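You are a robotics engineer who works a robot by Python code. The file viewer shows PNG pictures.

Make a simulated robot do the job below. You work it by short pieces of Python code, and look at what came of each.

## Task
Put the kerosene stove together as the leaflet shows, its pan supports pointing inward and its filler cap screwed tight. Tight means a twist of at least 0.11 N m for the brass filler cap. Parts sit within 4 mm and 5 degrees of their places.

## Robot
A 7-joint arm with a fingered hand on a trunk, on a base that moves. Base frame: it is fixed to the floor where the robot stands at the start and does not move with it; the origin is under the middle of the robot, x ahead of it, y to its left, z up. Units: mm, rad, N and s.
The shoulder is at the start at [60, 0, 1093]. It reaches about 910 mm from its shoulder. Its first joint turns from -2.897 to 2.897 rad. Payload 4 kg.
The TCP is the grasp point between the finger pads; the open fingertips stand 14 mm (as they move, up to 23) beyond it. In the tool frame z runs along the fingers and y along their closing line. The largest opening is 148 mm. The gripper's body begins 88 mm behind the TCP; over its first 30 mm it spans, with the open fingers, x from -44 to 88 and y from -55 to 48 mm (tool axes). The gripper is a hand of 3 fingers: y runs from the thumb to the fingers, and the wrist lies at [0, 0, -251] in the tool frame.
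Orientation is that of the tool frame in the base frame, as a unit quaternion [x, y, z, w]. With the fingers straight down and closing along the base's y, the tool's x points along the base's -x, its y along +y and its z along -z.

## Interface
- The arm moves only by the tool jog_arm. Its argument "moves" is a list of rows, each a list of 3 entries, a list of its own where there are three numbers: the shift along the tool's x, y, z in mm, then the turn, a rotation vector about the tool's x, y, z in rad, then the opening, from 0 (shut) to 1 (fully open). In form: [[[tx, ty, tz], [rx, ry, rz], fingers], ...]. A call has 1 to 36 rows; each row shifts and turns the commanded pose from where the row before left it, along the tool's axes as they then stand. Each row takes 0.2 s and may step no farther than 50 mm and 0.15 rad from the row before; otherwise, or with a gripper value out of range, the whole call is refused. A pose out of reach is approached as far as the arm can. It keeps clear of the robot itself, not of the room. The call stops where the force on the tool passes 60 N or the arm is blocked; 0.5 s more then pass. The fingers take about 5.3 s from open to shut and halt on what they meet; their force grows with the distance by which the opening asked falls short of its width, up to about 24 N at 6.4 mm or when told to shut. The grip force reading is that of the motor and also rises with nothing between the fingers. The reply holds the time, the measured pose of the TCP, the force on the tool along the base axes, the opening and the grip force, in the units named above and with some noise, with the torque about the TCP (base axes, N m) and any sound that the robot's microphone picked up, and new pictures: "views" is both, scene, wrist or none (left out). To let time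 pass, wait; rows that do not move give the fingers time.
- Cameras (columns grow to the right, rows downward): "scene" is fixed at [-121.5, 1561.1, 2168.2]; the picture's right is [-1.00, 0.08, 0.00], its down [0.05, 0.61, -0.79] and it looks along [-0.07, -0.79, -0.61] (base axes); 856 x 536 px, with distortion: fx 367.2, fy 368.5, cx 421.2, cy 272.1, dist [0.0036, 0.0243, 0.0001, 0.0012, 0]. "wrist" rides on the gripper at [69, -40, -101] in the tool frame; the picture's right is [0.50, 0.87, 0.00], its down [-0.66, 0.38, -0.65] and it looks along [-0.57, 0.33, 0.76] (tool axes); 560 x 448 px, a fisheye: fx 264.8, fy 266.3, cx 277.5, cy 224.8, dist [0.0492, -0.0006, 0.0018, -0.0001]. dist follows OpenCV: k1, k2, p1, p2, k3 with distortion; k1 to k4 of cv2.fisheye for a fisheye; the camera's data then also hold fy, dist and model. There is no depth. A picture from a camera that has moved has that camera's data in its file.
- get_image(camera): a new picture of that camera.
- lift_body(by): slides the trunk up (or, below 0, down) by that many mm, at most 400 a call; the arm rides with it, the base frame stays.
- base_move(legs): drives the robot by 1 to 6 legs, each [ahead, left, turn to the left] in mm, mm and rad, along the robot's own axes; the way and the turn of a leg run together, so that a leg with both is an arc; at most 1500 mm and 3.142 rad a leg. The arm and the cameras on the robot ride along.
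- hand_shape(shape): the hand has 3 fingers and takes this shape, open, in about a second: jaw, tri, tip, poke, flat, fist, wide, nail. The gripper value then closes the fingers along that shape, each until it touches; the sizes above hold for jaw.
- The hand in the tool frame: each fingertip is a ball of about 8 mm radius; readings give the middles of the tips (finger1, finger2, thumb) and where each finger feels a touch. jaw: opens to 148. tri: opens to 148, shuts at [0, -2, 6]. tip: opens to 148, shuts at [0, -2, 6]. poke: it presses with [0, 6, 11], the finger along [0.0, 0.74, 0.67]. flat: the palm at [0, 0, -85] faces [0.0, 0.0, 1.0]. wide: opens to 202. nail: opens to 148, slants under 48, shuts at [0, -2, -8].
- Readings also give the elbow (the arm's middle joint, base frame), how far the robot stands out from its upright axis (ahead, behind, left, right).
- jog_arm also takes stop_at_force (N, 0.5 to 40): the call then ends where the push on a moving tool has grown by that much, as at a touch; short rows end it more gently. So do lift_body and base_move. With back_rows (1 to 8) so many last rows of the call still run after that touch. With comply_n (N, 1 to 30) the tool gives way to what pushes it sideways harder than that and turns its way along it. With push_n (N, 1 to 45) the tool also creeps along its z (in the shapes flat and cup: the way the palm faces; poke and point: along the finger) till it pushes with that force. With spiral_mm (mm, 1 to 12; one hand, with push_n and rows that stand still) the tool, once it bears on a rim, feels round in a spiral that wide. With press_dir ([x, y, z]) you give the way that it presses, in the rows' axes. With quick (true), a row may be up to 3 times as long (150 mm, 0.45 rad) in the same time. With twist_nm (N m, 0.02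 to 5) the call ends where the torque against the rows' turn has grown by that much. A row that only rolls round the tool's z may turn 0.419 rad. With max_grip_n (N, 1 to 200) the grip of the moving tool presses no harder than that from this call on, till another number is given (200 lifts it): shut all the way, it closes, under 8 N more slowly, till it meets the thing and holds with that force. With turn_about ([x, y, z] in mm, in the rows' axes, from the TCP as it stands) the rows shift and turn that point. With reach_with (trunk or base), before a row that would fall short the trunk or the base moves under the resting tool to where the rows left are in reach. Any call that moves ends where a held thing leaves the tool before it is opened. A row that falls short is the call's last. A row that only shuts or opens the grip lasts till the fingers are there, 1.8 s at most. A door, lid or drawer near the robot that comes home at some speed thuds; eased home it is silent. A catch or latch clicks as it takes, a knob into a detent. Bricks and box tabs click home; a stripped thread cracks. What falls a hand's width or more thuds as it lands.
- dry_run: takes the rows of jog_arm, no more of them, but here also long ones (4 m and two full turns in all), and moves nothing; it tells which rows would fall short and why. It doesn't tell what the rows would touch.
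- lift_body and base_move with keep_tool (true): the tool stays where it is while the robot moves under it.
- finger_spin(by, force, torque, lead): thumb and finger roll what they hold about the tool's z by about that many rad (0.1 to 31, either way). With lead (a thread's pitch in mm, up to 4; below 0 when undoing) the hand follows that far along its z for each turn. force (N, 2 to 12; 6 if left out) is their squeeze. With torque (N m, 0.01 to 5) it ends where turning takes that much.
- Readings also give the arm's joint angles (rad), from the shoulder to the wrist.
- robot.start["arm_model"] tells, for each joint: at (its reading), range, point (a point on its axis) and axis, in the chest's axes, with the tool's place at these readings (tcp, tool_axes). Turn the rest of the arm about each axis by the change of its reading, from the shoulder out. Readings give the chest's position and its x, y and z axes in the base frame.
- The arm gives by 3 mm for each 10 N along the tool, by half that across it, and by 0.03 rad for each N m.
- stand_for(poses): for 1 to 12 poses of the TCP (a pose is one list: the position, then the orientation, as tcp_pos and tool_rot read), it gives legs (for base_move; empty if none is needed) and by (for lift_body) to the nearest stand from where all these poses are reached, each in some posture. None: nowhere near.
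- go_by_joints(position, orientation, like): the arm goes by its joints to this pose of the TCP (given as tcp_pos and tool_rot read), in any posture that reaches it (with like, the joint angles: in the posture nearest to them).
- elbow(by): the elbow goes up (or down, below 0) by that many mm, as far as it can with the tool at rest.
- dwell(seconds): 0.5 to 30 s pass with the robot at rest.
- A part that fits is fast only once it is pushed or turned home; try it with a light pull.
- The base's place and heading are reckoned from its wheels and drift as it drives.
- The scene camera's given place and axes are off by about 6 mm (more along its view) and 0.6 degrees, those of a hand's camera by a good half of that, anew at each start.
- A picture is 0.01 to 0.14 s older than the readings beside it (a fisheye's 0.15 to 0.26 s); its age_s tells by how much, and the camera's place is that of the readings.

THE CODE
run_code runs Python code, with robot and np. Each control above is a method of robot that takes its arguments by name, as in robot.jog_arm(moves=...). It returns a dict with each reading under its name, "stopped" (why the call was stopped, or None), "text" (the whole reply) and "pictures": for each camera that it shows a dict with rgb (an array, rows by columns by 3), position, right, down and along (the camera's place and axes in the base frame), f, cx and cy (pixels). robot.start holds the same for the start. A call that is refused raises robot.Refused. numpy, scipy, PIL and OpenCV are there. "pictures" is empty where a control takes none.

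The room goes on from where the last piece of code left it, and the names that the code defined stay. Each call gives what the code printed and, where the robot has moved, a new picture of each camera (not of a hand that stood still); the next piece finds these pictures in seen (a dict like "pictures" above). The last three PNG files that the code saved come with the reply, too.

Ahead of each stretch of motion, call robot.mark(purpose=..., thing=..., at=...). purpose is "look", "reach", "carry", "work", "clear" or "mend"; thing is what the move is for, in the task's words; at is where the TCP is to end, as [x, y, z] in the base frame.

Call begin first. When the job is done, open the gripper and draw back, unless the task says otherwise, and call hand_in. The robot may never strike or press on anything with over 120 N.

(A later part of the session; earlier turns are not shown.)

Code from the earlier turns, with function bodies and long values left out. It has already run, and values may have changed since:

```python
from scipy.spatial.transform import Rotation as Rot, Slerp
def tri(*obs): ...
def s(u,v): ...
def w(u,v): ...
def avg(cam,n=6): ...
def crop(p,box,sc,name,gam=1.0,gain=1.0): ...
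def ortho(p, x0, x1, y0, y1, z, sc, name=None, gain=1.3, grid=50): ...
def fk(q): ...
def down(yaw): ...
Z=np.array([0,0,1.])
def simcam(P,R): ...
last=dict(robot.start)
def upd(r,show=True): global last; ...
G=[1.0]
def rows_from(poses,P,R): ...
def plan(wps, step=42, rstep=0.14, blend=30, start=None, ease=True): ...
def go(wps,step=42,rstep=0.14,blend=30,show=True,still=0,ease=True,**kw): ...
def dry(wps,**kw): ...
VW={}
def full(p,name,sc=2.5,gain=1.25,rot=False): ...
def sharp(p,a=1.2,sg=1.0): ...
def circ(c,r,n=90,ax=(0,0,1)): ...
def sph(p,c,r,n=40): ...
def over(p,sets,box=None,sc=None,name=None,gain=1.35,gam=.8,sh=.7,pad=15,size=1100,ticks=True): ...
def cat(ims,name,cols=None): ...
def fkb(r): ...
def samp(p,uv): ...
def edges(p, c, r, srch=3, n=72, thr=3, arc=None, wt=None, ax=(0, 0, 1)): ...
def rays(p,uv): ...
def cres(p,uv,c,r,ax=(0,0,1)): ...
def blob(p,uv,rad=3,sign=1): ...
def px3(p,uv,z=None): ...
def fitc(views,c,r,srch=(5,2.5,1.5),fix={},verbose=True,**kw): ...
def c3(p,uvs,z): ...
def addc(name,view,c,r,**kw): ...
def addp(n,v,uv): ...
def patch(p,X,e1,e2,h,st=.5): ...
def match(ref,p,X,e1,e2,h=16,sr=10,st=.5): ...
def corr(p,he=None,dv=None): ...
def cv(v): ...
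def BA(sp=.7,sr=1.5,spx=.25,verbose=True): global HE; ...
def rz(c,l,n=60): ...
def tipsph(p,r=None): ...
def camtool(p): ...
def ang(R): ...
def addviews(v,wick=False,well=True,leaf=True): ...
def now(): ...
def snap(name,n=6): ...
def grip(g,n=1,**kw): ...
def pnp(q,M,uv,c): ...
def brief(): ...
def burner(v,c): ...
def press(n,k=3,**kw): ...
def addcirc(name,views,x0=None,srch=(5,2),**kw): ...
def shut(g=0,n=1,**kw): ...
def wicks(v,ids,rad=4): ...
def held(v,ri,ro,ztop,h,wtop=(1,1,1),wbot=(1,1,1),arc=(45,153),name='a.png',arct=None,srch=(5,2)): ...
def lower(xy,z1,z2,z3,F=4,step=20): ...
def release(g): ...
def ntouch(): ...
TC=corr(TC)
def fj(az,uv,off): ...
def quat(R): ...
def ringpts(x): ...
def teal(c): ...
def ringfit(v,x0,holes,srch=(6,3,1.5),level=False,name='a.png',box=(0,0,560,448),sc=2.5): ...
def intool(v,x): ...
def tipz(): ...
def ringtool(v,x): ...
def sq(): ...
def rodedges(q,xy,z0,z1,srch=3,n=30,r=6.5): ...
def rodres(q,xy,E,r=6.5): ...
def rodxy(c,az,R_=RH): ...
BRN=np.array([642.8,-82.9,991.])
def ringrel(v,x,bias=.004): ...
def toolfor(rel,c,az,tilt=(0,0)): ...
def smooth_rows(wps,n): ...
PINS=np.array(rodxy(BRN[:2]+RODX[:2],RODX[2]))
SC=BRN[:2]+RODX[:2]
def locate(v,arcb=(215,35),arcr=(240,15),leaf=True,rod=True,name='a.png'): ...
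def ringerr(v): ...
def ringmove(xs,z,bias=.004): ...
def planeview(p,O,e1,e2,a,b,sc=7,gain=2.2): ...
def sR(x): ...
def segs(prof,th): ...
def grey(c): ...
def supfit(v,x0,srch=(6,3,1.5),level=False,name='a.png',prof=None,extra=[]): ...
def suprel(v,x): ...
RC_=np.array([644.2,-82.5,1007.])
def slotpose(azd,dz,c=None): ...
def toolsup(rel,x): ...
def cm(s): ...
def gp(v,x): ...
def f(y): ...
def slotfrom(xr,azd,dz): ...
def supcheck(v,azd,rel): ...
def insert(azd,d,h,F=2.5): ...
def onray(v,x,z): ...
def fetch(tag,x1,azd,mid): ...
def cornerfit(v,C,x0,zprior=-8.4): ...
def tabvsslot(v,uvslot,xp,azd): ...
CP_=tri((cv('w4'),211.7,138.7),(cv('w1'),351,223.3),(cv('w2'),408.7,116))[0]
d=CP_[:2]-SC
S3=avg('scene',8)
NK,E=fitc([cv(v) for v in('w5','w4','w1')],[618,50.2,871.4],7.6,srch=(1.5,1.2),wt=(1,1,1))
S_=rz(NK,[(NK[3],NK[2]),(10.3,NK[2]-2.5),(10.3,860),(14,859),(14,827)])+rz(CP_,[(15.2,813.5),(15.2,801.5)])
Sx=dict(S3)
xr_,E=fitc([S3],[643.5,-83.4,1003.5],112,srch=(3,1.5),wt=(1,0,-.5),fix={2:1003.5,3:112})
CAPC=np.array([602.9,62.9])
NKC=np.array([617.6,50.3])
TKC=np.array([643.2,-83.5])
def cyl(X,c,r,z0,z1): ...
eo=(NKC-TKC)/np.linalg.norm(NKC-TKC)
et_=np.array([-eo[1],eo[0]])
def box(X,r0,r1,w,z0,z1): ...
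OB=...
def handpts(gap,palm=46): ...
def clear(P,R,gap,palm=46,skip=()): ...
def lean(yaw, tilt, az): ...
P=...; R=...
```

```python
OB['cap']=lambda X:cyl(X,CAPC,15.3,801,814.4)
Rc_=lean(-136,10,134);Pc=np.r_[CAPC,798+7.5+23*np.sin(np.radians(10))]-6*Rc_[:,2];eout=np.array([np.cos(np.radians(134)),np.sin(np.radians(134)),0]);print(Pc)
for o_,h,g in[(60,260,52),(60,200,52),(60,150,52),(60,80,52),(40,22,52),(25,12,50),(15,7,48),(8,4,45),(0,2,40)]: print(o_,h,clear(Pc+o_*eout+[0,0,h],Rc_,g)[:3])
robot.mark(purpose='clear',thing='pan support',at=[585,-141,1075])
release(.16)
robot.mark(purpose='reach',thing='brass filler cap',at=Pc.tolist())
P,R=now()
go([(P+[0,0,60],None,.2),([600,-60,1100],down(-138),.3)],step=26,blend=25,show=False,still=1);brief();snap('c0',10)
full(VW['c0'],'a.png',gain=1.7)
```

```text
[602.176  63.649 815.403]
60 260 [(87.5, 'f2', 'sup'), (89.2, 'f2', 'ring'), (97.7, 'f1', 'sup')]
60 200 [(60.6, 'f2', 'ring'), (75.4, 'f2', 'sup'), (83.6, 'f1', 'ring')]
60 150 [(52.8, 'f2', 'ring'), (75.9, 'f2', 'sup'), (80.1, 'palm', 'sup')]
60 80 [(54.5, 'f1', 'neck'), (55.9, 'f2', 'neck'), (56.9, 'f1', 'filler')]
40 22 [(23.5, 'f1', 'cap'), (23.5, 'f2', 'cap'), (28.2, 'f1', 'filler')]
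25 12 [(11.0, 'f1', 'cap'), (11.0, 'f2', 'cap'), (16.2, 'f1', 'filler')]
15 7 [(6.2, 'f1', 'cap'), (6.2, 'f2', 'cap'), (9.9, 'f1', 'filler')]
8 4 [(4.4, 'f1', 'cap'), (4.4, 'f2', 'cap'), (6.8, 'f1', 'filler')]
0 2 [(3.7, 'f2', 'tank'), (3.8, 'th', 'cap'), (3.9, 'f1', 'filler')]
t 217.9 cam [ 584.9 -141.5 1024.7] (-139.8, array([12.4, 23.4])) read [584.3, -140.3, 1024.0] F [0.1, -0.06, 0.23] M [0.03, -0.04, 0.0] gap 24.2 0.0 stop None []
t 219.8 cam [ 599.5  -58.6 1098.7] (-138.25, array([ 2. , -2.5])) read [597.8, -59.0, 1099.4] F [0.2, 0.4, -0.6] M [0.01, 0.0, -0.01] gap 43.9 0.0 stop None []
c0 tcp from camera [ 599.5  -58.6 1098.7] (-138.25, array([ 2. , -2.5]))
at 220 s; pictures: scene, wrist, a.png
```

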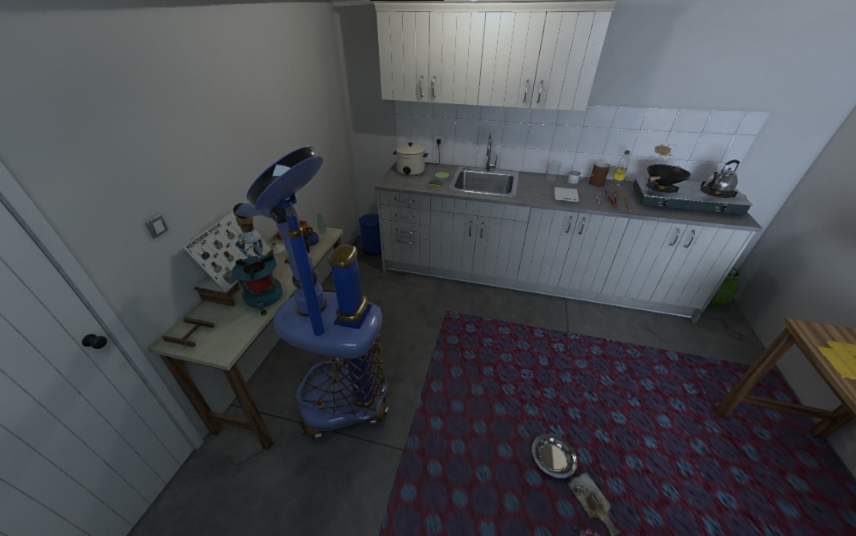

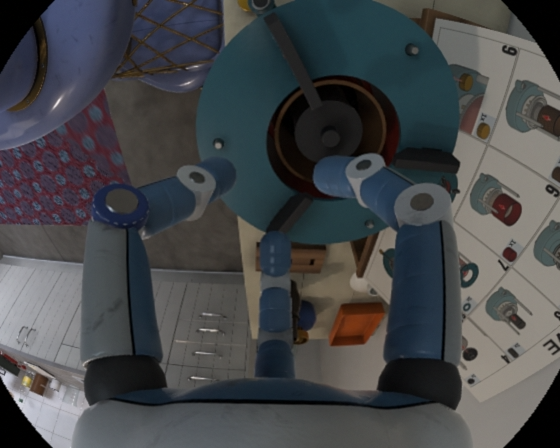

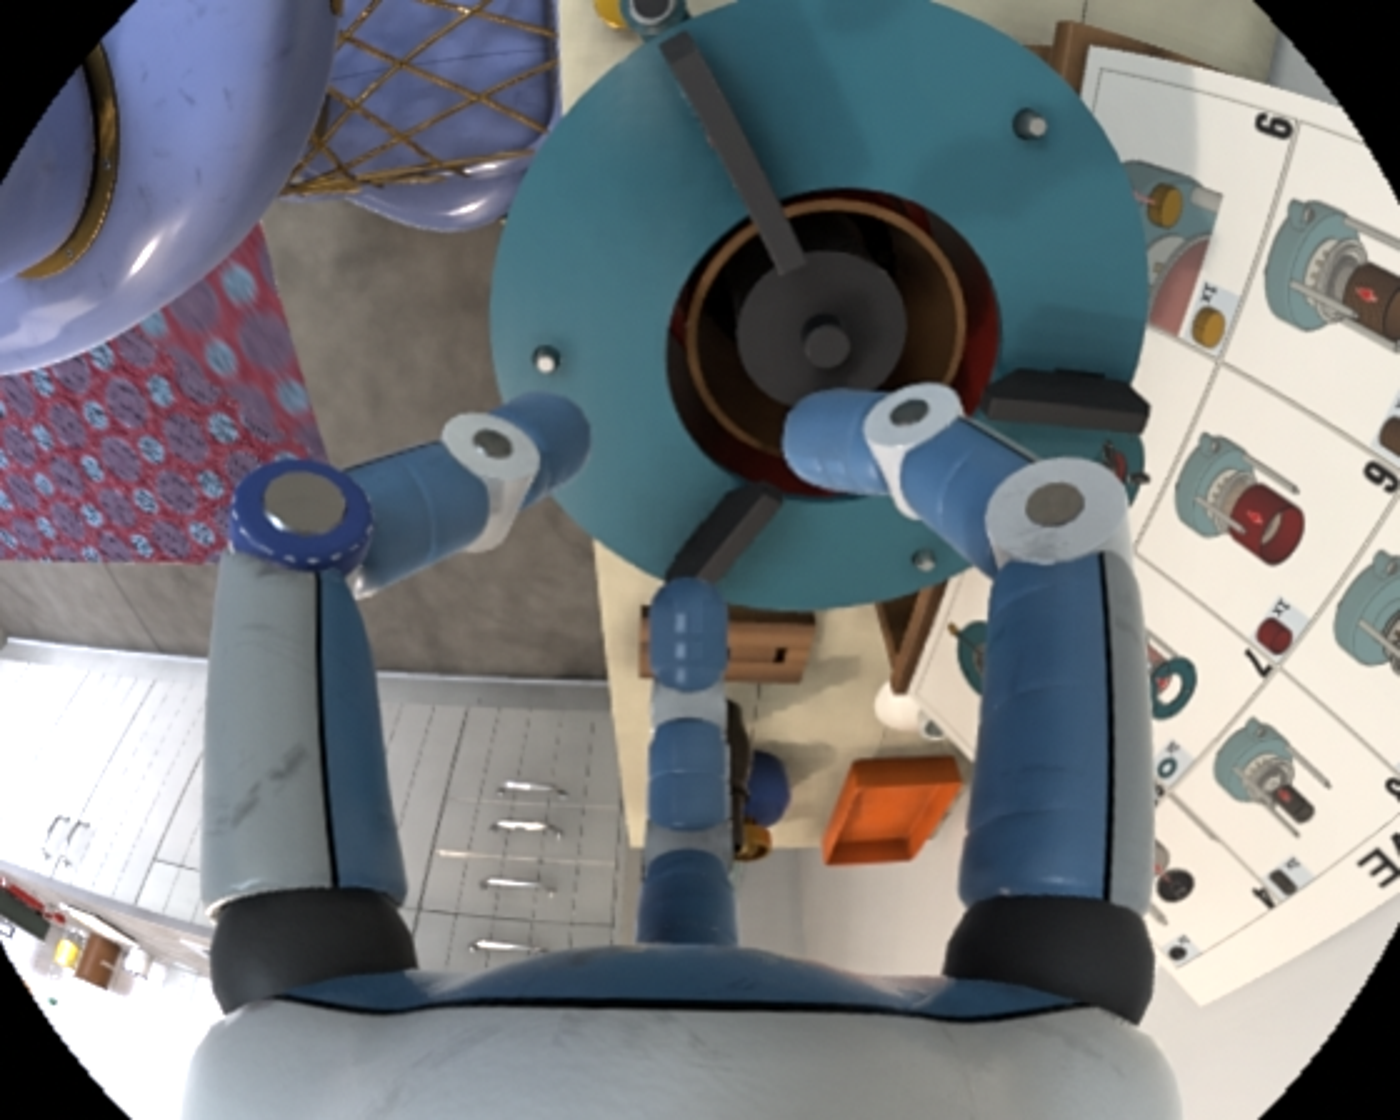

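```python
xr0=ringfit('c0',np.r_[RC_,0,0,40.5],[],name=None);fitc([cv('c0')],BRN,45.5,srch=(7,3,1.5),wt=(1,0,-.3),fix={3:45.5})
for a in(100.4,220.4,340.4):
    t=slotfrom(xr0,a,0);xf=supfit('c0',t,srch=(3,2,1.3),name=None);print((xf-t).round(1))
go([(Pc+35*eout+[0,0,262],Rc_,.35)],step=30,show=False);brief();print(last['joint angles'])
upd(robot.lift_body(by=-222),False);brief();print(last['chest position'],last['joint angles'])
go([(Pc+24*eout+[0,0,14],Rc_,.345)],step=10,show=False,still=2);brief()
snap('c1',10);q=cv('c1')
over(q,rz(CAPC,[(15.3,813.4),(15.3,801)])+rz(NKC,[(7.7,871.2),(14,859),(14,827)]),(190,110,400,320),5,'a.png',gain=1.8);
```

```text
c0 ring [ 642.05  -82.37 1005.79   13.74   -0.28   40.5 ] [('o', 106), ('ob', 0), ('i', 32)] med 0.19
[641.71 -81.39 990.27  45.5 ] n [55] med 0.08
c0 support [ 627.01   -1.04 1037.74    1.7    -5.98  279.9 ] 68 0.18
[-0.1  0.2  6.8  1.7 -6.  -0.5]
c0 support [ 580.98 -129.02 1039.33   -0.77   -0.02  400.26] 112 0.19
[ 1.8  6.8 10.3 -0.8 -0.  -0.1]
c0 support [ 720.45 -111.04 1029.71   -1.66    2.31  521.7 ] 156 0.22
[ 0.7 -1.   0.3 -1.7  2.3  1.3]
t 221.6 cam [ 577.2   89.8 1077.8] (-135.95, array([ 122.5, -125.6])) read [576.5, 89.8, 1078.9] F [0.3, 0.9, 0.3] M [-0.02, -0.03, 0.02] gap 50.4 0.2 stop None []
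[-0.047, -0.347, 0.094, 2.335, -0.082, 1.011, 0.646]
t 224.7 cam [577.   88.5 856.5] (-135.91, array([ 121.7, -122.3])) read [577.4, 88.4, 856.3] F [-0.1, 1.4, 0.1] M [-0.04, 0.01, -0.01] gap 50.4 0.2 stop None []
[262.6, 178.4, 871.6] [-0.054, -0.347, 0.087, 2.332, -0.082, 1.016, 0.646]
t 226.1 cam [585.4  81.  828.2] (-135.86, array([ 119.8, -122.6])) read [586.0, 80.2, 828.9] F [-0.1, 0.04, -0.19] M [-0.02, -0.01, -0.01] gap 50.4 0.0 stop None []
c1 tcp from camera [585.4  81.  828.2] (-135.86, array([ 119.8, -122.6]))
a.png (190, 110, 400, 320) 5
at 226 s; pictures: scene, wrist, a.png
```

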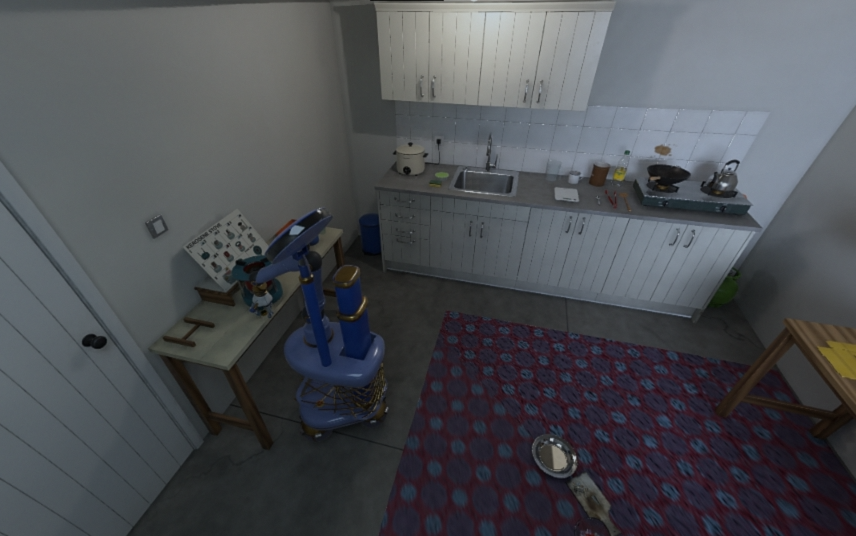

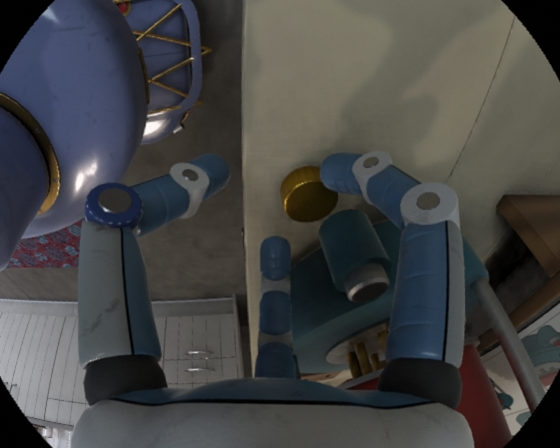

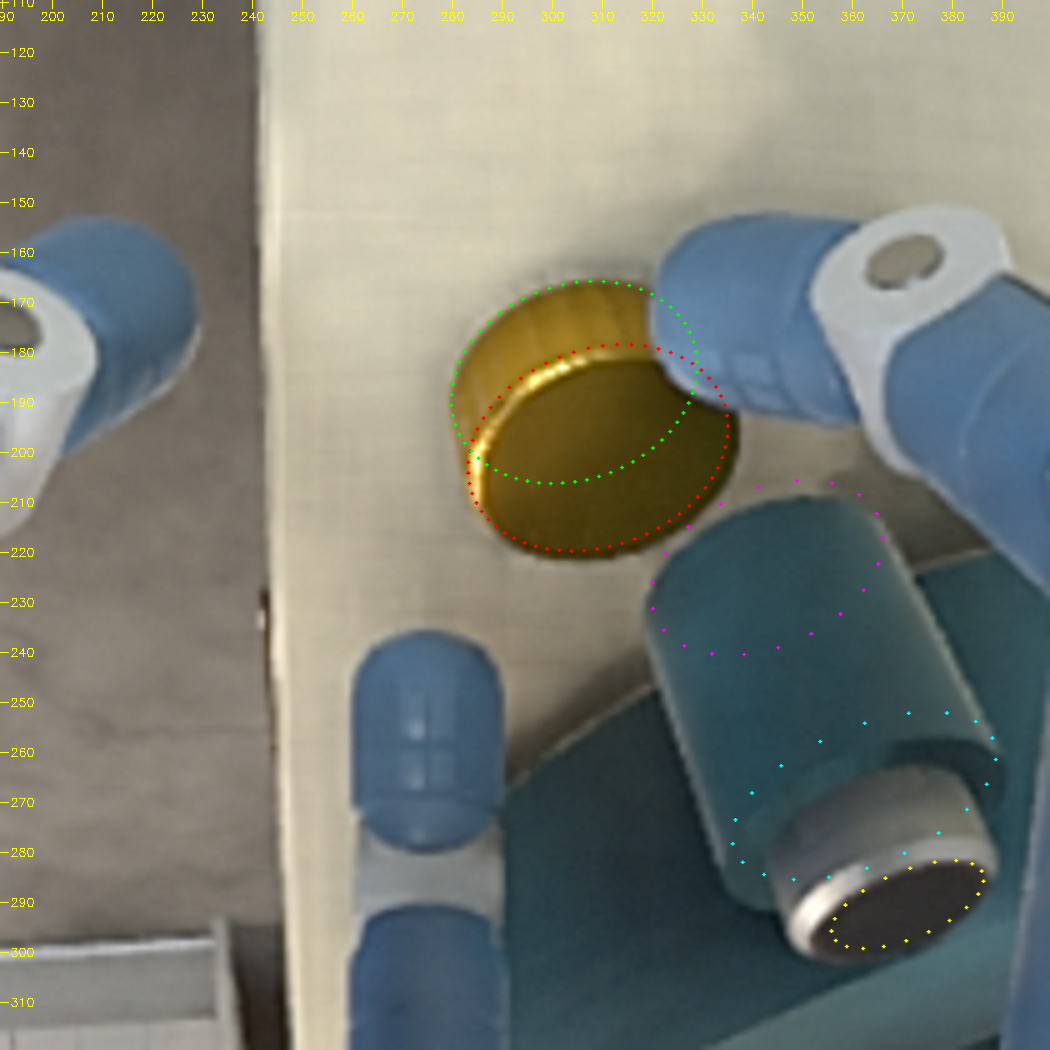

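```python
import inspect
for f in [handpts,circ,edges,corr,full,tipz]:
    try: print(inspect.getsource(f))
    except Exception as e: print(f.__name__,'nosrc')
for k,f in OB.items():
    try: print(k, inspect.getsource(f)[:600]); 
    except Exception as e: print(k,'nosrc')
p=cv('c1')
over(p,[circ([602.9,62.9,815],15.3),circ([617.6,50.3,871.2],10.3)],box=(0,0,560,448),sc=2,name='a.png')
over(p,[circ([602.9,62.9,815],15.3),circ([617.6,50.3,871.2],10.3)],name='b.png',pad=50)
```

```text
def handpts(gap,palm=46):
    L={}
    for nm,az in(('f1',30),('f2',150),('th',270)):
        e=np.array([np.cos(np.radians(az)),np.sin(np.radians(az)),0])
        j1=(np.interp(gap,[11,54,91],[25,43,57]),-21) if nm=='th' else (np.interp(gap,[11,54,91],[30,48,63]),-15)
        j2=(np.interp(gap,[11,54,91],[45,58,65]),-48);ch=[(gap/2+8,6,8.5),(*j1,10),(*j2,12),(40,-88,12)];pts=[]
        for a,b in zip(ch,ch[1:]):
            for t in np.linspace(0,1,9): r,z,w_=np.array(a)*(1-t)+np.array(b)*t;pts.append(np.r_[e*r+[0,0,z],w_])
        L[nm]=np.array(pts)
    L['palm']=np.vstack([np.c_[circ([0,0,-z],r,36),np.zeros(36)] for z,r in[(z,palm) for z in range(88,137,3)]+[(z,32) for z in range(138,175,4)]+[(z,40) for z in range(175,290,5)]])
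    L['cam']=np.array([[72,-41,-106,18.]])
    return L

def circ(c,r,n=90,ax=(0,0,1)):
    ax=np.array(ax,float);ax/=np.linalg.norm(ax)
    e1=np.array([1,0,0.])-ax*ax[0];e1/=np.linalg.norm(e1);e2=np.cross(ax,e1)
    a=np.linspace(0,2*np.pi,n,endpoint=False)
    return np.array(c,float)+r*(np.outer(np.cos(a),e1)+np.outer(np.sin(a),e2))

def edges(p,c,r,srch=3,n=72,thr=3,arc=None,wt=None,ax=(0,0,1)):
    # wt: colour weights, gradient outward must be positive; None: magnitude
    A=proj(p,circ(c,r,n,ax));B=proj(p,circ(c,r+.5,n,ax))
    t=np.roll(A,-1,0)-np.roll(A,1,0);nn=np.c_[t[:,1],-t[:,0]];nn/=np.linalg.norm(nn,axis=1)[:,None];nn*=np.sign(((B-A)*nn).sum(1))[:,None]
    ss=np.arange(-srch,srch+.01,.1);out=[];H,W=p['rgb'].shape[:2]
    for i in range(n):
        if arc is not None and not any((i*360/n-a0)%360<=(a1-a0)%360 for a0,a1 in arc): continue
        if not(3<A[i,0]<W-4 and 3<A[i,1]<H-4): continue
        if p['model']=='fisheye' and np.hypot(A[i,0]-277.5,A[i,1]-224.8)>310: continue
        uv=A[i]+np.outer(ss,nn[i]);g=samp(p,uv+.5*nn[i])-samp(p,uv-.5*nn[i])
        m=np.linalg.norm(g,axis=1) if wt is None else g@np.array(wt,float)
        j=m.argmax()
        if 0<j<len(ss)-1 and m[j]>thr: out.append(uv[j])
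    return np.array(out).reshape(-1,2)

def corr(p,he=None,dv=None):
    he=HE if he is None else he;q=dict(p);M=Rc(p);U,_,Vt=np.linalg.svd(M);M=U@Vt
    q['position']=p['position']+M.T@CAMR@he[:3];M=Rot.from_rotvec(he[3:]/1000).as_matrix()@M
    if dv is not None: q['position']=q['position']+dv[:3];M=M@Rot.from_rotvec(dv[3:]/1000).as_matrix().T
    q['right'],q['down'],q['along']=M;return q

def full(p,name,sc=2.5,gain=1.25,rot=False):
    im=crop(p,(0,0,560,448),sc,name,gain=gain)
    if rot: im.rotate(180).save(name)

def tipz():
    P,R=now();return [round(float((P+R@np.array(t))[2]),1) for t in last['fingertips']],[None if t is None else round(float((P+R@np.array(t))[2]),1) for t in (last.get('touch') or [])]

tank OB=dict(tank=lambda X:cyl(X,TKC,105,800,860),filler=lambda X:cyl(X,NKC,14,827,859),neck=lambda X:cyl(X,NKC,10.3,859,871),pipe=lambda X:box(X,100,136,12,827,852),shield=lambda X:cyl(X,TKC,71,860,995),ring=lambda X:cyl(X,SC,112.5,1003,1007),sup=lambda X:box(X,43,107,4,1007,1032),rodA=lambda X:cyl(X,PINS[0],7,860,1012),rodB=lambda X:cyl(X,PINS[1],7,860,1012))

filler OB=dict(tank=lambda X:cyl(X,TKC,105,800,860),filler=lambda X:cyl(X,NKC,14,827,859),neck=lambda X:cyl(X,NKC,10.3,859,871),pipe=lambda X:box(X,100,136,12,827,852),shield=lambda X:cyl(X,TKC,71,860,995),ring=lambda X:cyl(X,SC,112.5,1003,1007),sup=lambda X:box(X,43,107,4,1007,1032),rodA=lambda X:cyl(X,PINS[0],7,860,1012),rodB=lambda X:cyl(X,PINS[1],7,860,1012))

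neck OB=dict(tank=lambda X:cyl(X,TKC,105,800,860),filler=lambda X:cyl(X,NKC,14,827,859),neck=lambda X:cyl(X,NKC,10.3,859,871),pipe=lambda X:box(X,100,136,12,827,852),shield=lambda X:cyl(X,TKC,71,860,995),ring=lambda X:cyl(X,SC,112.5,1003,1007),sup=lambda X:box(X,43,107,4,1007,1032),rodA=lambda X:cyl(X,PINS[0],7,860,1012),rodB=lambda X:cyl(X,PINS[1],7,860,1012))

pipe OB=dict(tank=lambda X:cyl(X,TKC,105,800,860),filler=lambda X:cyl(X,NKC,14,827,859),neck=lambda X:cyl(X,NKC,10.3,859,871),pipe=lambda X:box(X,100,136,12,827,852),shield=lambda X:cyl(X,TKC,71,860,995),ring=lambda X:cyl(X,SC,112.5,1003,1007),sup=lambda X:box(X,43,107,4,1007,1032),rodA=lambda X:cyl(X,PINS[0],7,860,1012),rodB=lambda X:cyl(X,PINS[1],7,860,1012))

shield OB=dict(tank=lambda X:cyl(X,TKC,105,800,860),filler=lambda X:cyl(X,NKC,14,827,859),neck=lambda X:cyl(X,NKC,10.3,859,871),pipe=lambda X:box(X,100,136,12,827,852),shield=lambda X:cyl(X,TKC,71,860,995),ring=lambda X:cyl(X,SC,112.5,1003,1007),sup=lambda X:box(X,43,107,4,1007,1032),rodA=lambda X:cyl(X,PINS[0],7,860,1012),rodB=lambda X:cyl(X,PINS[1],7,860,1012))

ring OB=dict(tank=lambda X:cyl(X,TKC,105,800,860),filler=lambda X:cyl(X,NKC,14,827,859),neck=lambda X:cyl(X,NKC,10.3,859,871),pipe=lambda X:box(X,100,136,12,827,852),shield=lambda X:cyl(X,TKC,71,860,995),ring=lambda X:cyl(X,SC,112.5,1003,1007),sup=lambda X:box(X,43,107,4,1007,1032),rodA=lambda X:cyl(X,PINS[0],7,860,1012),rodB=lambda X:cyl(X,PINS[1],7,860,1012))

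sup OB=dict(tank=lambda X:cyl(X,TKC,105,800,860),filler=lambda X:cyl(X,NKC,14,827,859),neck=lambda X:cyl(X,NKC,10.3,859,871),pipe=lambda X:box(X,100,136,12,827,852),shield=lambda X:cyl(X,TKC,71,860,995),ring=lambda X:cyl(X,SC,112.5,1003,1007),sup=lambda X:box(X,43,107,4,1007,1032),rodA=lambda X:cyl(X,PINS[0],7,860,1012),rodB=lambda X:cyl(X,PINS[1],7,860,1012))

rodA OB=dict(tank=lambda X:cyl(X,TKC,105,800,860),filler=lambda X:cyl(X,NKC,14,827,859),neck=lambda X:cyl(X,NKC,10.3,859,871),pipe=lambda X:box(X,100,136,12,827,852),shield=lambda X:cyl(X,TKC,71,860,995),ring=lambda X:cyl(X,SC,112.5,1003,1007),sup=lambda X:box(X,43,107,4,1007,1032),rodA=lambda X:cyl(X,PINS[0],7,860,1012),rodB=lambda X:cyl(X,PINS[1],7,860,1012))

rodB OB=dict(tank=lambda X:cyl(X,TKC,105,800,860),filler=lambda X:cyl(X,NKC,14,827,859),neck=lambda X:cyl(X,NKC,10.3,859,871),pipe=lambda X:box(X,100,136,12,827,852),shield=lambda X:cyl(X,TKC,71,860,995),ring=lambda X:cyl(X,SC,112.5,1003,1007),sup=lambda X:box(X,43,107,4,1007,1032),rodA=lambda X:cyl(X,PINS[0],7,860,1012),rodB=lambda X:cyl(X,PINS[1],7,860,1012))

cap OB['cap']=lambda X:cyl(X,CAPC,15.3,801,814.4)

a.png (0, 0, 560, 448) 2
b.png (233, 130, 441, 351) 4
at 226 s; pictures: a.png, b.png
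```

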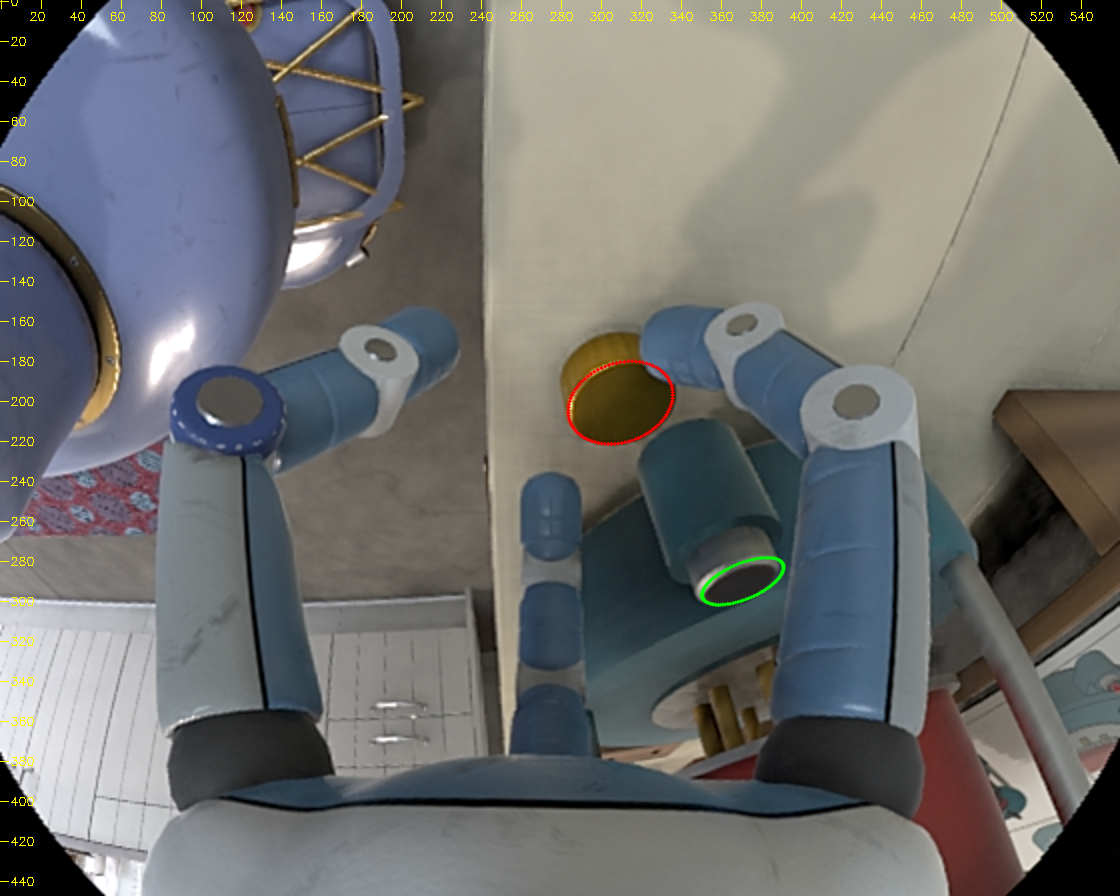

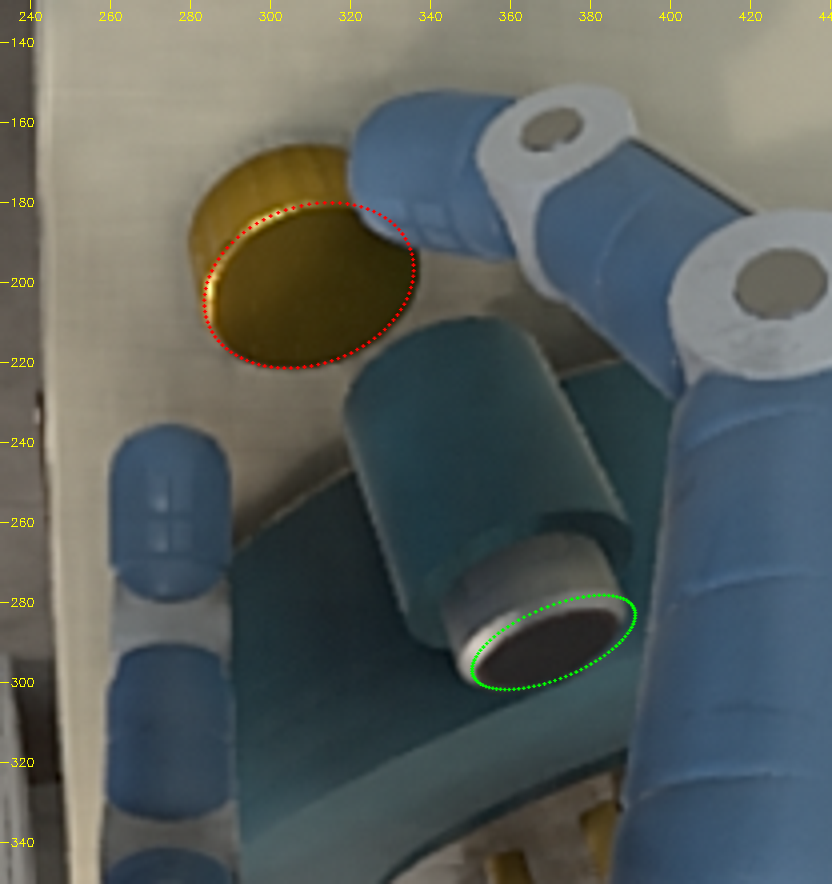

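```python
P,R=now();print(P,ang(R),eout)
def gof(mm): return np.interp(mm,[40,50.4],[0.27,0.345])
wp=[(P,50.4),(Pc+15*eout+7*Z,48),(Pc+8*eout+4*Z,45),(Pc+2*Z,40),(Pc,40)]
for (a,ga),(b,gb) in zip(wp,wp[1:]):
    for t in (0,.5):
        x=a*(1-t)+b*t;g=ga*(1-t)+gb*t;print(x.round(1),g,clear(x,Rc_,g))
print(clear(Pc,Rc_,40)); print(clear(Pc,Rc_,30,skip=('cap',)))
for g in (40,30):
    for az in (30,150,270):
        e=np.array([np.cos(np.radians(az)),np.sin(np.radians(az)),0])
        print(g,az,(Pc+Rc_@(e*(g/2+8)+[0,0,6])).round(1))
```

```text
[585.382  81.033 828.173] (-135.86, array([ 119.8, -122.6])) [-0.695  0.719  0.   ]
[585.4  81.  828.2] 50.4 [(11.5, 'f1', 'cap'), (11.5, 'f2', 'cap'), (15.7, 'f1', 'filler'), (18.4, 'f2', 'filler')]
[588.6  77.7 825.3] 49.2 [(8.5, 'f1', 'cap'), (8.5, 'f2', 'cap'), (12.5, 'f1', 'filler'), (15.3, 'f2', 'filler')]
[591.8  74.4 822.4] 48 [(6.2, 'f1', 'cap'), (6.2, 'f2', 'cap'), (9.9, 'f1', 'filler'), (12.9, 'f2', 'filler')]
[594.2  71.9 820.9] 46.5 [(5.1, 'f1', 'cap'), (5.1, 'f2', 'cap'), (8.3, 'f1', 'filler'), (11.3, 'f2', 'filler')]
[596.6  69.4 819.4] 45 [(4.4, 'f1', 'cap'), (4.4, 'f2', 'cap'), (6.8, 'f1', 'filler'), (10.0, 'f2', 'filler')]
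[599.4  66.5 818.4] 42.5 [(4.1, 'f1', 'cap'), (4.1, 'f2', 'cap'), (5.2, 'f1', 'filler'), (7.1, 'f2', 'tank')]
[602.2  63.6 817.4] 40 [(3.7, 'f2', 'tank'), (3.8, 'th', 'cap'), (3.9, 'f1', 'filler'), (4.3, 'f1', 'cap')]
[602.2  63.6 816.4] 40.0 [(3.5, 'f2', 'tank'), (3.8, 'th', 'cap'), (4.2, 'f1', 'cap'), (4.2, 'f2', 'cap')]
[(3.3, 'f2', 'tank'), (3.8, 'th', 'cap'), (4.1, 'f1', 'cap'), (4.1, 'f2', 'cap')]
[(1.7, 'f1', 'filler'), (5.0, 'f2', 'filler'), (5.4, 'f2', 'pipe'), (5.6, 'f2', 'tank')]
40 30 [629.9  69.8 811.9]
40 150 [595.   36.1 811.9]
40 270 [583.7  82.7 804.6]
30 30 [625.1  68.6 811.5]
30 150 [596.4  40.9 811.5]
30 270 [587.2  79.2 805.5]
at 226 s; pictures: none, as the robot has not moved
```

```python
robot.mark(purpose='reach',thing='brass filler cap',at=Pc.tolist())
go([(Pc+15*eout+7*Z,Rc_,0.33),(Pc+8*eout+4*Z,Rc_,0.305),(Pc+2*Z+1.5*eout,Rc_,0.275),(Pc+0.5*Z,Rc_,0.27)],step=6,blend=3,show=False,still=2,stop_at_force=3)
brief();print(last['fingertips'],last.get('touch'),tipz())
snap('c2');p=cv('c2')
over(p,[circ([602.9,62.9,815],15.3),circ([617.6,50.3,871.2],10.3)],name='b.png',pad=50)
```

```text
t 228.0 cam [600.3  68.  819.3] (-135.99, array([ 119.6, -124.8])) read [600.8, 67.1, 820.0] F [-0.3, -0.8, -0.3] M [0.01, -0.01, 0.01] gap 41.0 0.0 stop stopped in row 7: the force on the tool changed by as much as was asked; the commanded pose now lies on the row's line, as far along as the tool got []
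[[23.8, 14.0, 5.9], [-24.7, 14.4, 5.2], [0.3, -27.8, 6.3]] None ([815.9, 816.7, 808.3], [])
c2 tcp from camera [600.3  68.  819.3] (-135.99, array([ 119.6, -124.8]))
b.png (201, 129, 418, 366) 4
at 228 s; pictures: scene, wrist, b.png
```

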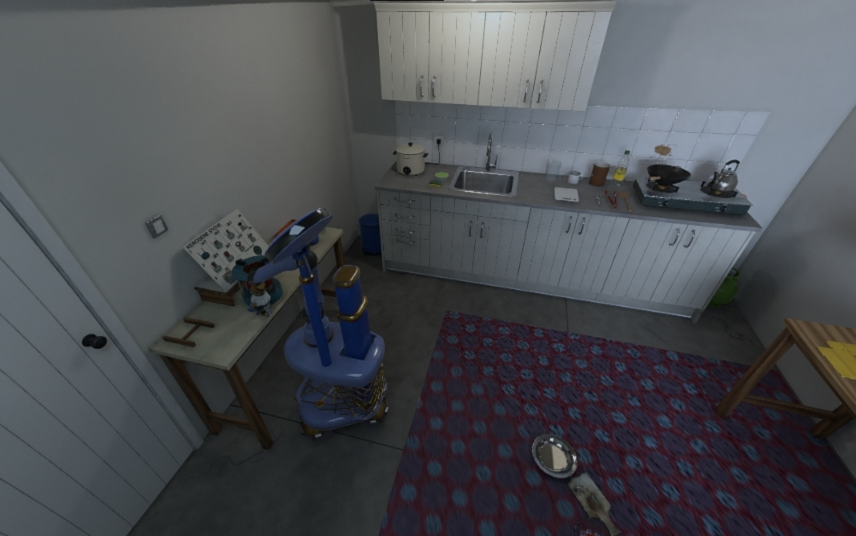

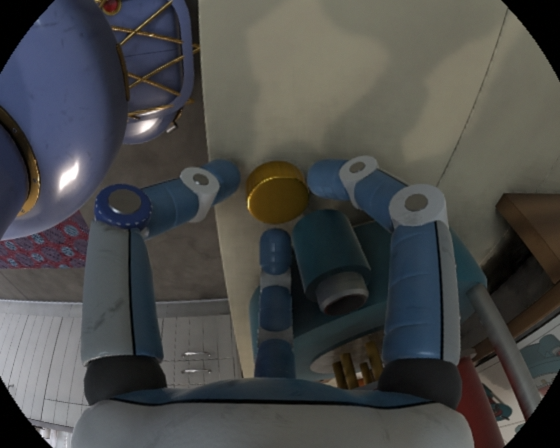

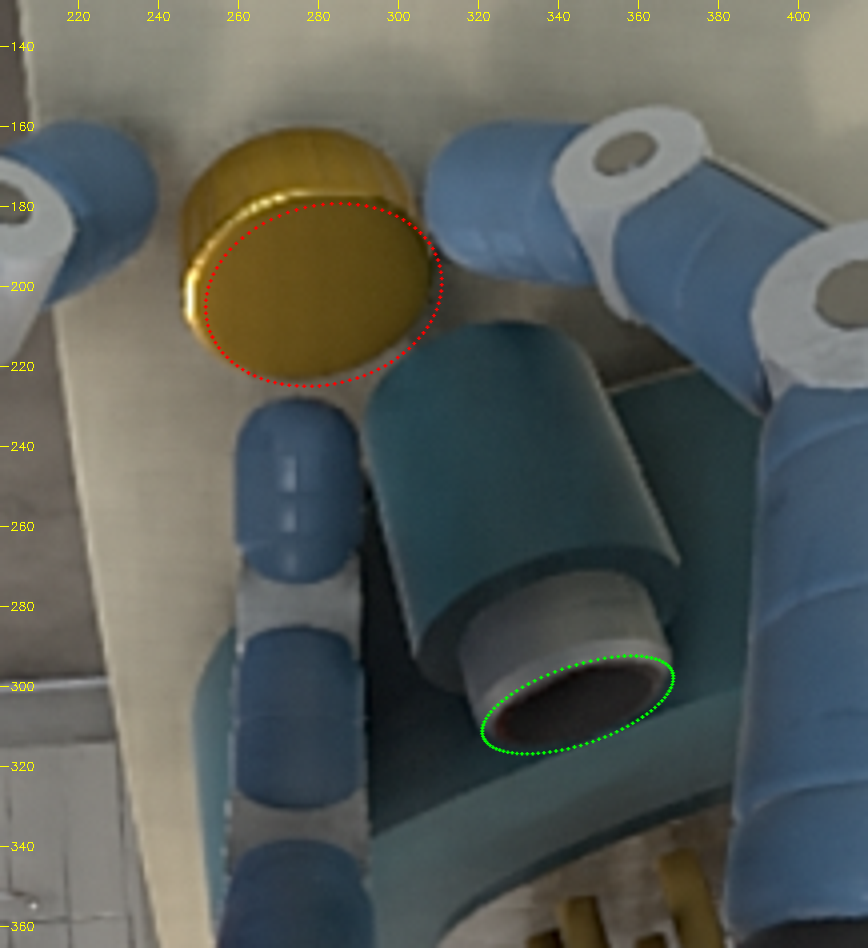

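```python
print(last['text'])
for v in ('c1','c2'):
    x,E=fitc([cv(v)],[617.6,50.3,871.2],7.68,srch=(2,1.2),fix={3:7.68},wt=(1,1,1))
    x,E=fitc([cv(v)],[617.6,50.3,871.2],7.68,srch=(2,1.2),fix={2:871.2},wt=(1,1,1))
    x,E=fitc([cv(v)],[601.5,64,815],15,srch=(3,1.5),fix={2:815})
x,E=fitc([cv('c1'),cv('c2')],[601.5,64,815],15,srch=(3,1.5))
P,R=now();print(clear(P,R,41))
print(robot.start['arm_model'])
s=avg('scene',10);crop(sharp(s,.7),(215,215,345,335),8,'a.png',gain=1.8)
```

```text
t: 228.0
tcp_pos: [600.8, 67.1, 820.0]
tool_rot: [0.923, 0.374, 0.032, 0.081]
force: [-0.3, -0.8, -0.3]
ft_torque: [0.01, -0.01, 0.01]
finger_gap: 41.0
grip_force: 0.0
shape: jaw
fingertips: [[23.8, 14.0, 5.9], [-24.7, 14.4, 5.2], [0.3, -27.8, 6.3]]
joint angles: [-0.03, -0.211, 0.059, 2.347, -0.105, 0.862, 0.618]
elbow: [285.6, 171.7, 1209.3]
joints allow a turn about the tool's z of: [3.665, -3.84]
trunk travel left (down, up): [-308.0, 282.0]
robot x, y, heading: [267.0, 180.8, -0.327]
stands out: [411.0, 346.0, 321.0, 294.0]
chest position: [263.1, 178.4, 873.5]
chest axes: [[0.9452, -0.3266, -0.0001], [0.3266, 0.9452, -0.0001], [0.0001, 0.0, 1.0]]
stopped in row 7: the force on the tool changed by as much as was asked; the commanded pose now lies on the row's line, as far along as the tool got
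[613.82  66.11 878.8    7.68] n [65] med 0.15
[616.89  49.3  871.2    8.96] n [65] med 0.15
[603.34  62.06 815.    15.22] n [53] med 0.2
[616.86  58.27 874.31   7.68] n [35] med 0.2
[617.35  51.02 871.2    8.26] n [35] med 0.2
[601.89  64.72 815.    15.39] n [61] med 0.29
[602.92  75.86 827.59  13.45] n [30, 60] med 0.33
[(2.2, 'f2', 'cap'), (5.0, 'f1', 'cap'), (6.0, 'f1', 'filler'), (6.3, 'f2', 'filler')]
{'at': [0.26913, -0.23946, -0.59114, 1.93487, -0.13439, 1.40813, -2.39599], 'range': [[-2.86234, 2.86234], [-1.46608, 2.05949], [-2.56563, 2.56563], [0.03491, 2.56563], [-2.86234, 2.86234], [-2.00713, 2.00713], [-3.00197, 3.00197]], 'point': [[60.0, 0.0, -161.7], [60.0, 0.0, 0.2], [37.0, 6.3, 98.3], [6.1, -6.2, 334.4], [75.7, -88.9, 353.3], [223.0, -248.3, 317.7], [223.0, -248.3, 247.7]], 'axis': [[0.0, 0.0, -1.0], [0.2659, 0.964, 0.0], [-0.2286, 0.0631, 0.9715], [0.7427, 0.6564, 0.1322], [0.6695, -0.7249, -0.162], [0.7346, 0.6785, 0.0], [0.0, 0.0, -1.0]], 'slides': [False, False, False, False, False, False, False], 'tcp': [223.0, -248.3, 67.0], 'tool_axes': [[-1.0, 0.0, 0.0], [0.0, 1.0, 0.0], [0.0, 0.0, -1.0]]}
at 228 s; pictures: a.png
```

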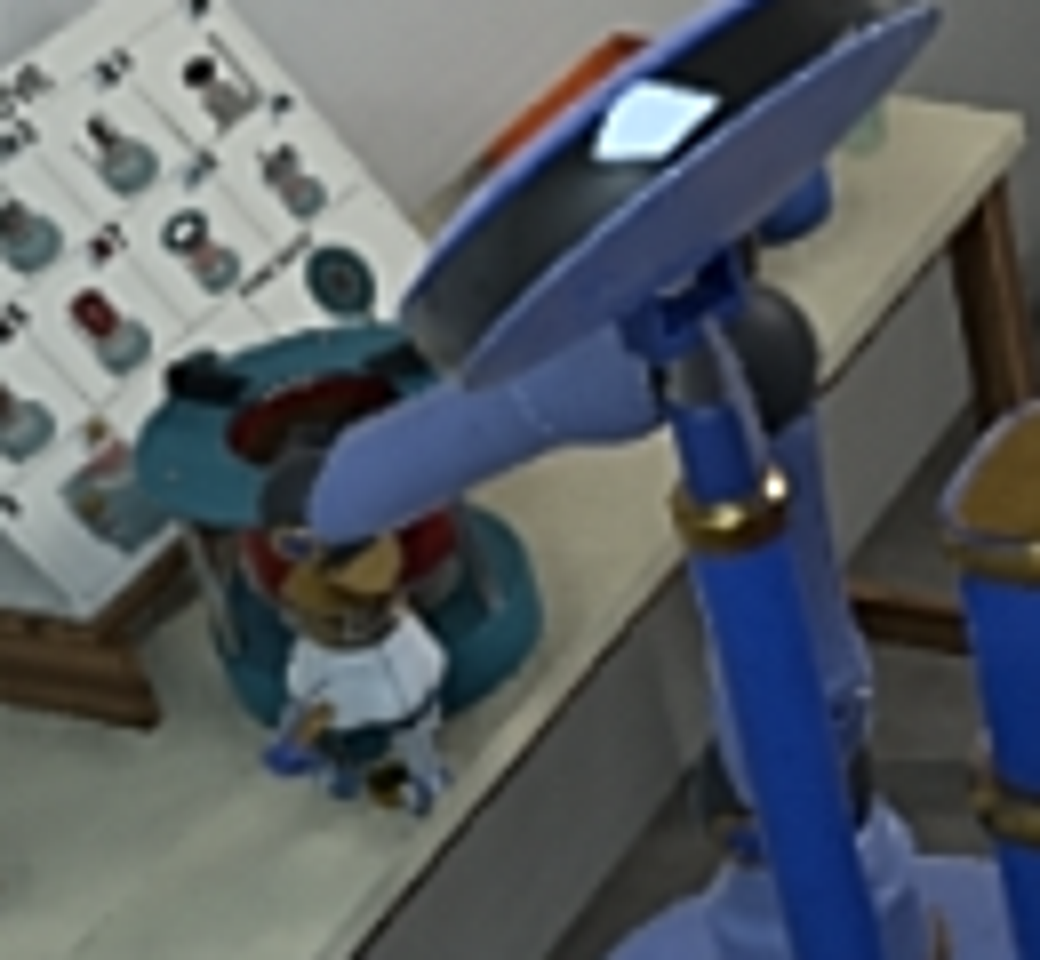

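```python
P,R=now()
d=R.T@np.array([0.8,-2.2,0.])
rows=[[(d/2).tolist(),[0,0,0],G[0]]]*2+[[[0,0,0],[0,0,0],G[0]]]*2
upd(robot.jog_arm(moves=rows,push_n=2,press_dir=(R.T@-Z).tolist()),False);brief();print(last['fingertips'],last.get('touch'),tipz())
print(last['text'].split('\n')[-2:])
snap('c3');p=cv('c3')
x,E=fitc([p],[617.6,50.3,871.2],8.3,srch=(2,1.2),fix={2:871.2},wt=(1,1,1))
x,E=fitc([p],[601.9,64.7,815],15.3,srch=(3,1.5),fix={2:815})
over(p,[circ(x[:3],x[3]),circ([617.6,50.3,871.2],10.3),circ([x[0],x[1],801],x[3])],name='b.png',pad=50)
```

```text
t 229.1 cam [601.   65.  819.6] (-135.86, array([ 117.9, -122.3])) read [602.0, 65.2, 820.0] F [0.01, 0.58, 1.6] M [0.04, 0.07, 0.0] gap 40.9 0.1 stop None []
[[23.8, 14.0, 5.9], [-24.7, 14.4, 5.2], [0.3, -27.8, 6.3]] [None, None, [-0.5, -29.9, 14.6]] ([816.1, 816.9, 808.6], [None, None, 800.1])
['chest position: [263.0, 178.5, 873.5]', 'chest axes: [[0.9452, -0.3266, 0.0001], [0.3266, 0.9452, -0.0001], [-0.0001, 0.0001, 1.0]]']
c3 tcp from camera [601.   65.  819.6] (-135.86, array([ 117.9, -122.3]))
[616.99  48.09 871.2    8.7 ] n [53] med 0.17
[600.81  63.29 815.    15.89] n [67] med 0.31
b.png (191, 108, 416, 364) 4
at 229 s; pictures: scene, wrist, b.png
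```

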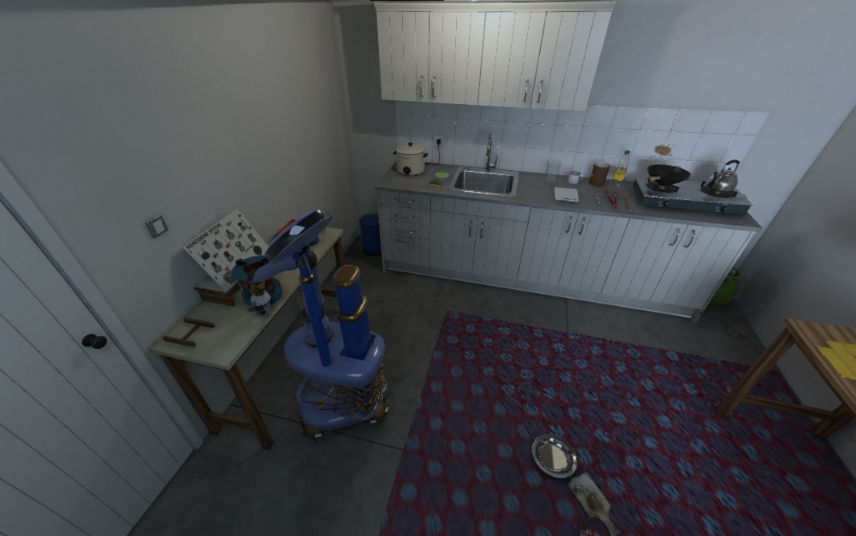

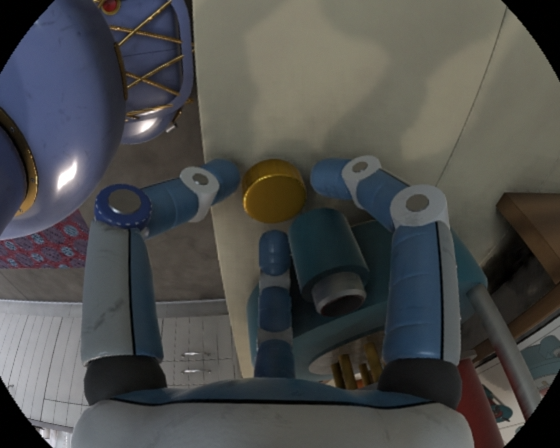

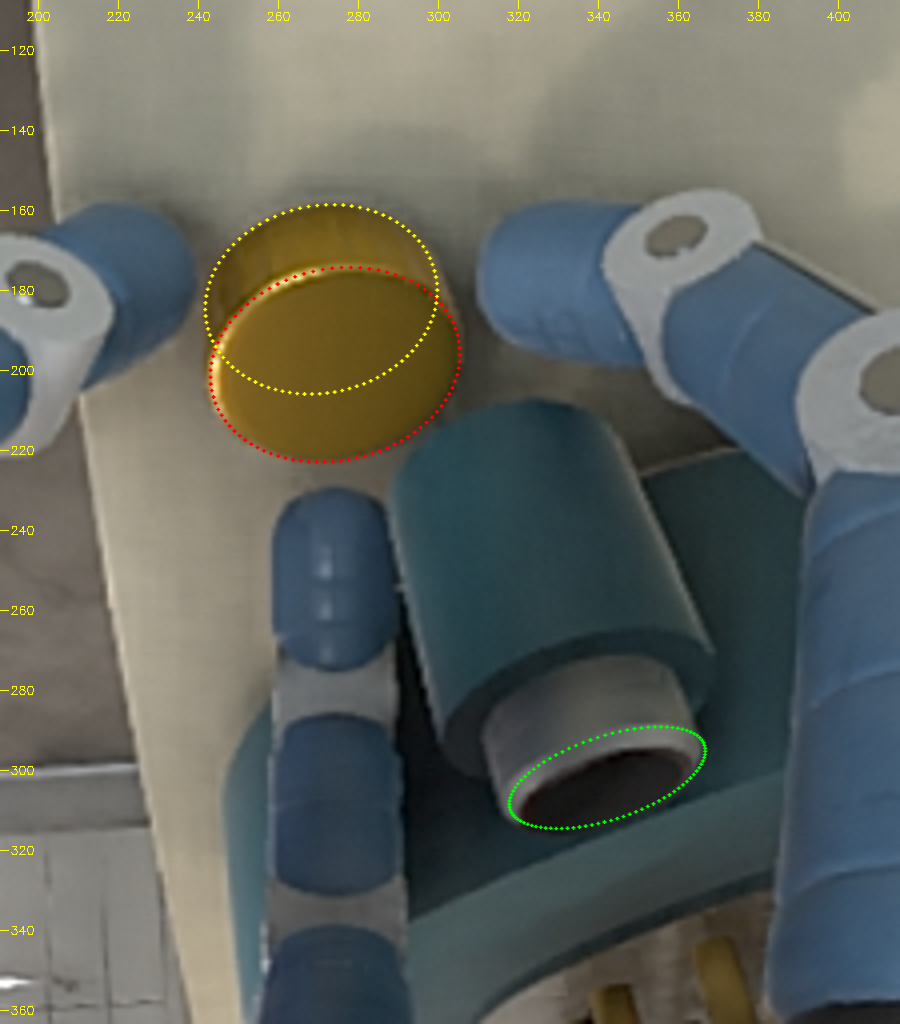

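```python
P,R=now();dn=R.T@-Z
rows=[[(0.6*dn).tolist(),[0,0,0],0.225],[[0,0,0],[0,0,0],0.225],[[0,0,0],[0,0,0],0]]
G[0]=0
upd(robot.jog_arm(moves=rows,push_n=2,press_dir=dn.tolist(),max_grip_n=8),False);brief();print(last['fingertips'],last.get('touch'),tipz())
snap('c4');p=cv('c4')
x,E=fitc([p],[601,66,818],15.3,srch=(4,2,1.5),fix={3:15.3})
over(p,[circ(x[:3],x[3]),circ([617.6,50.3,871.2],10.3),circ([x[0],x[1],x[2]-14],x[3])],name='b.png',pad=50)
```

```text
t 231.0 cam [600.4  65.3 817.3] (-135.98, array([ 120.6, -122. ])) read [602.6, 65.1, 818.2] F [-0.33, 0.12, 1.96] M [0.01, 0.02, 0.01] gap 33.4 7.9 stop None []
[[18.2, 11.2, 3.8], [-19.7, 11.2, 3.5], [0.4, -22.0, 4.6]] [[12.4, 8.3, 6.4], [-13.8, 7.7, 6.6], [0.1, -15.2, 5.1]] ([815.5, 815.7, 809.0], [812.4, 812.1, 809.7])
c4 tcp from camera [600.5  65.3 817.3] (-135.98, array([ 120.6, -122. ]))
[599.7   65.77 817.07  15.3 ] n [58] med 0.4
b.png (190, 111, 420, 369) 4
at 231 s; pictures: scene, wrist, b.png
```

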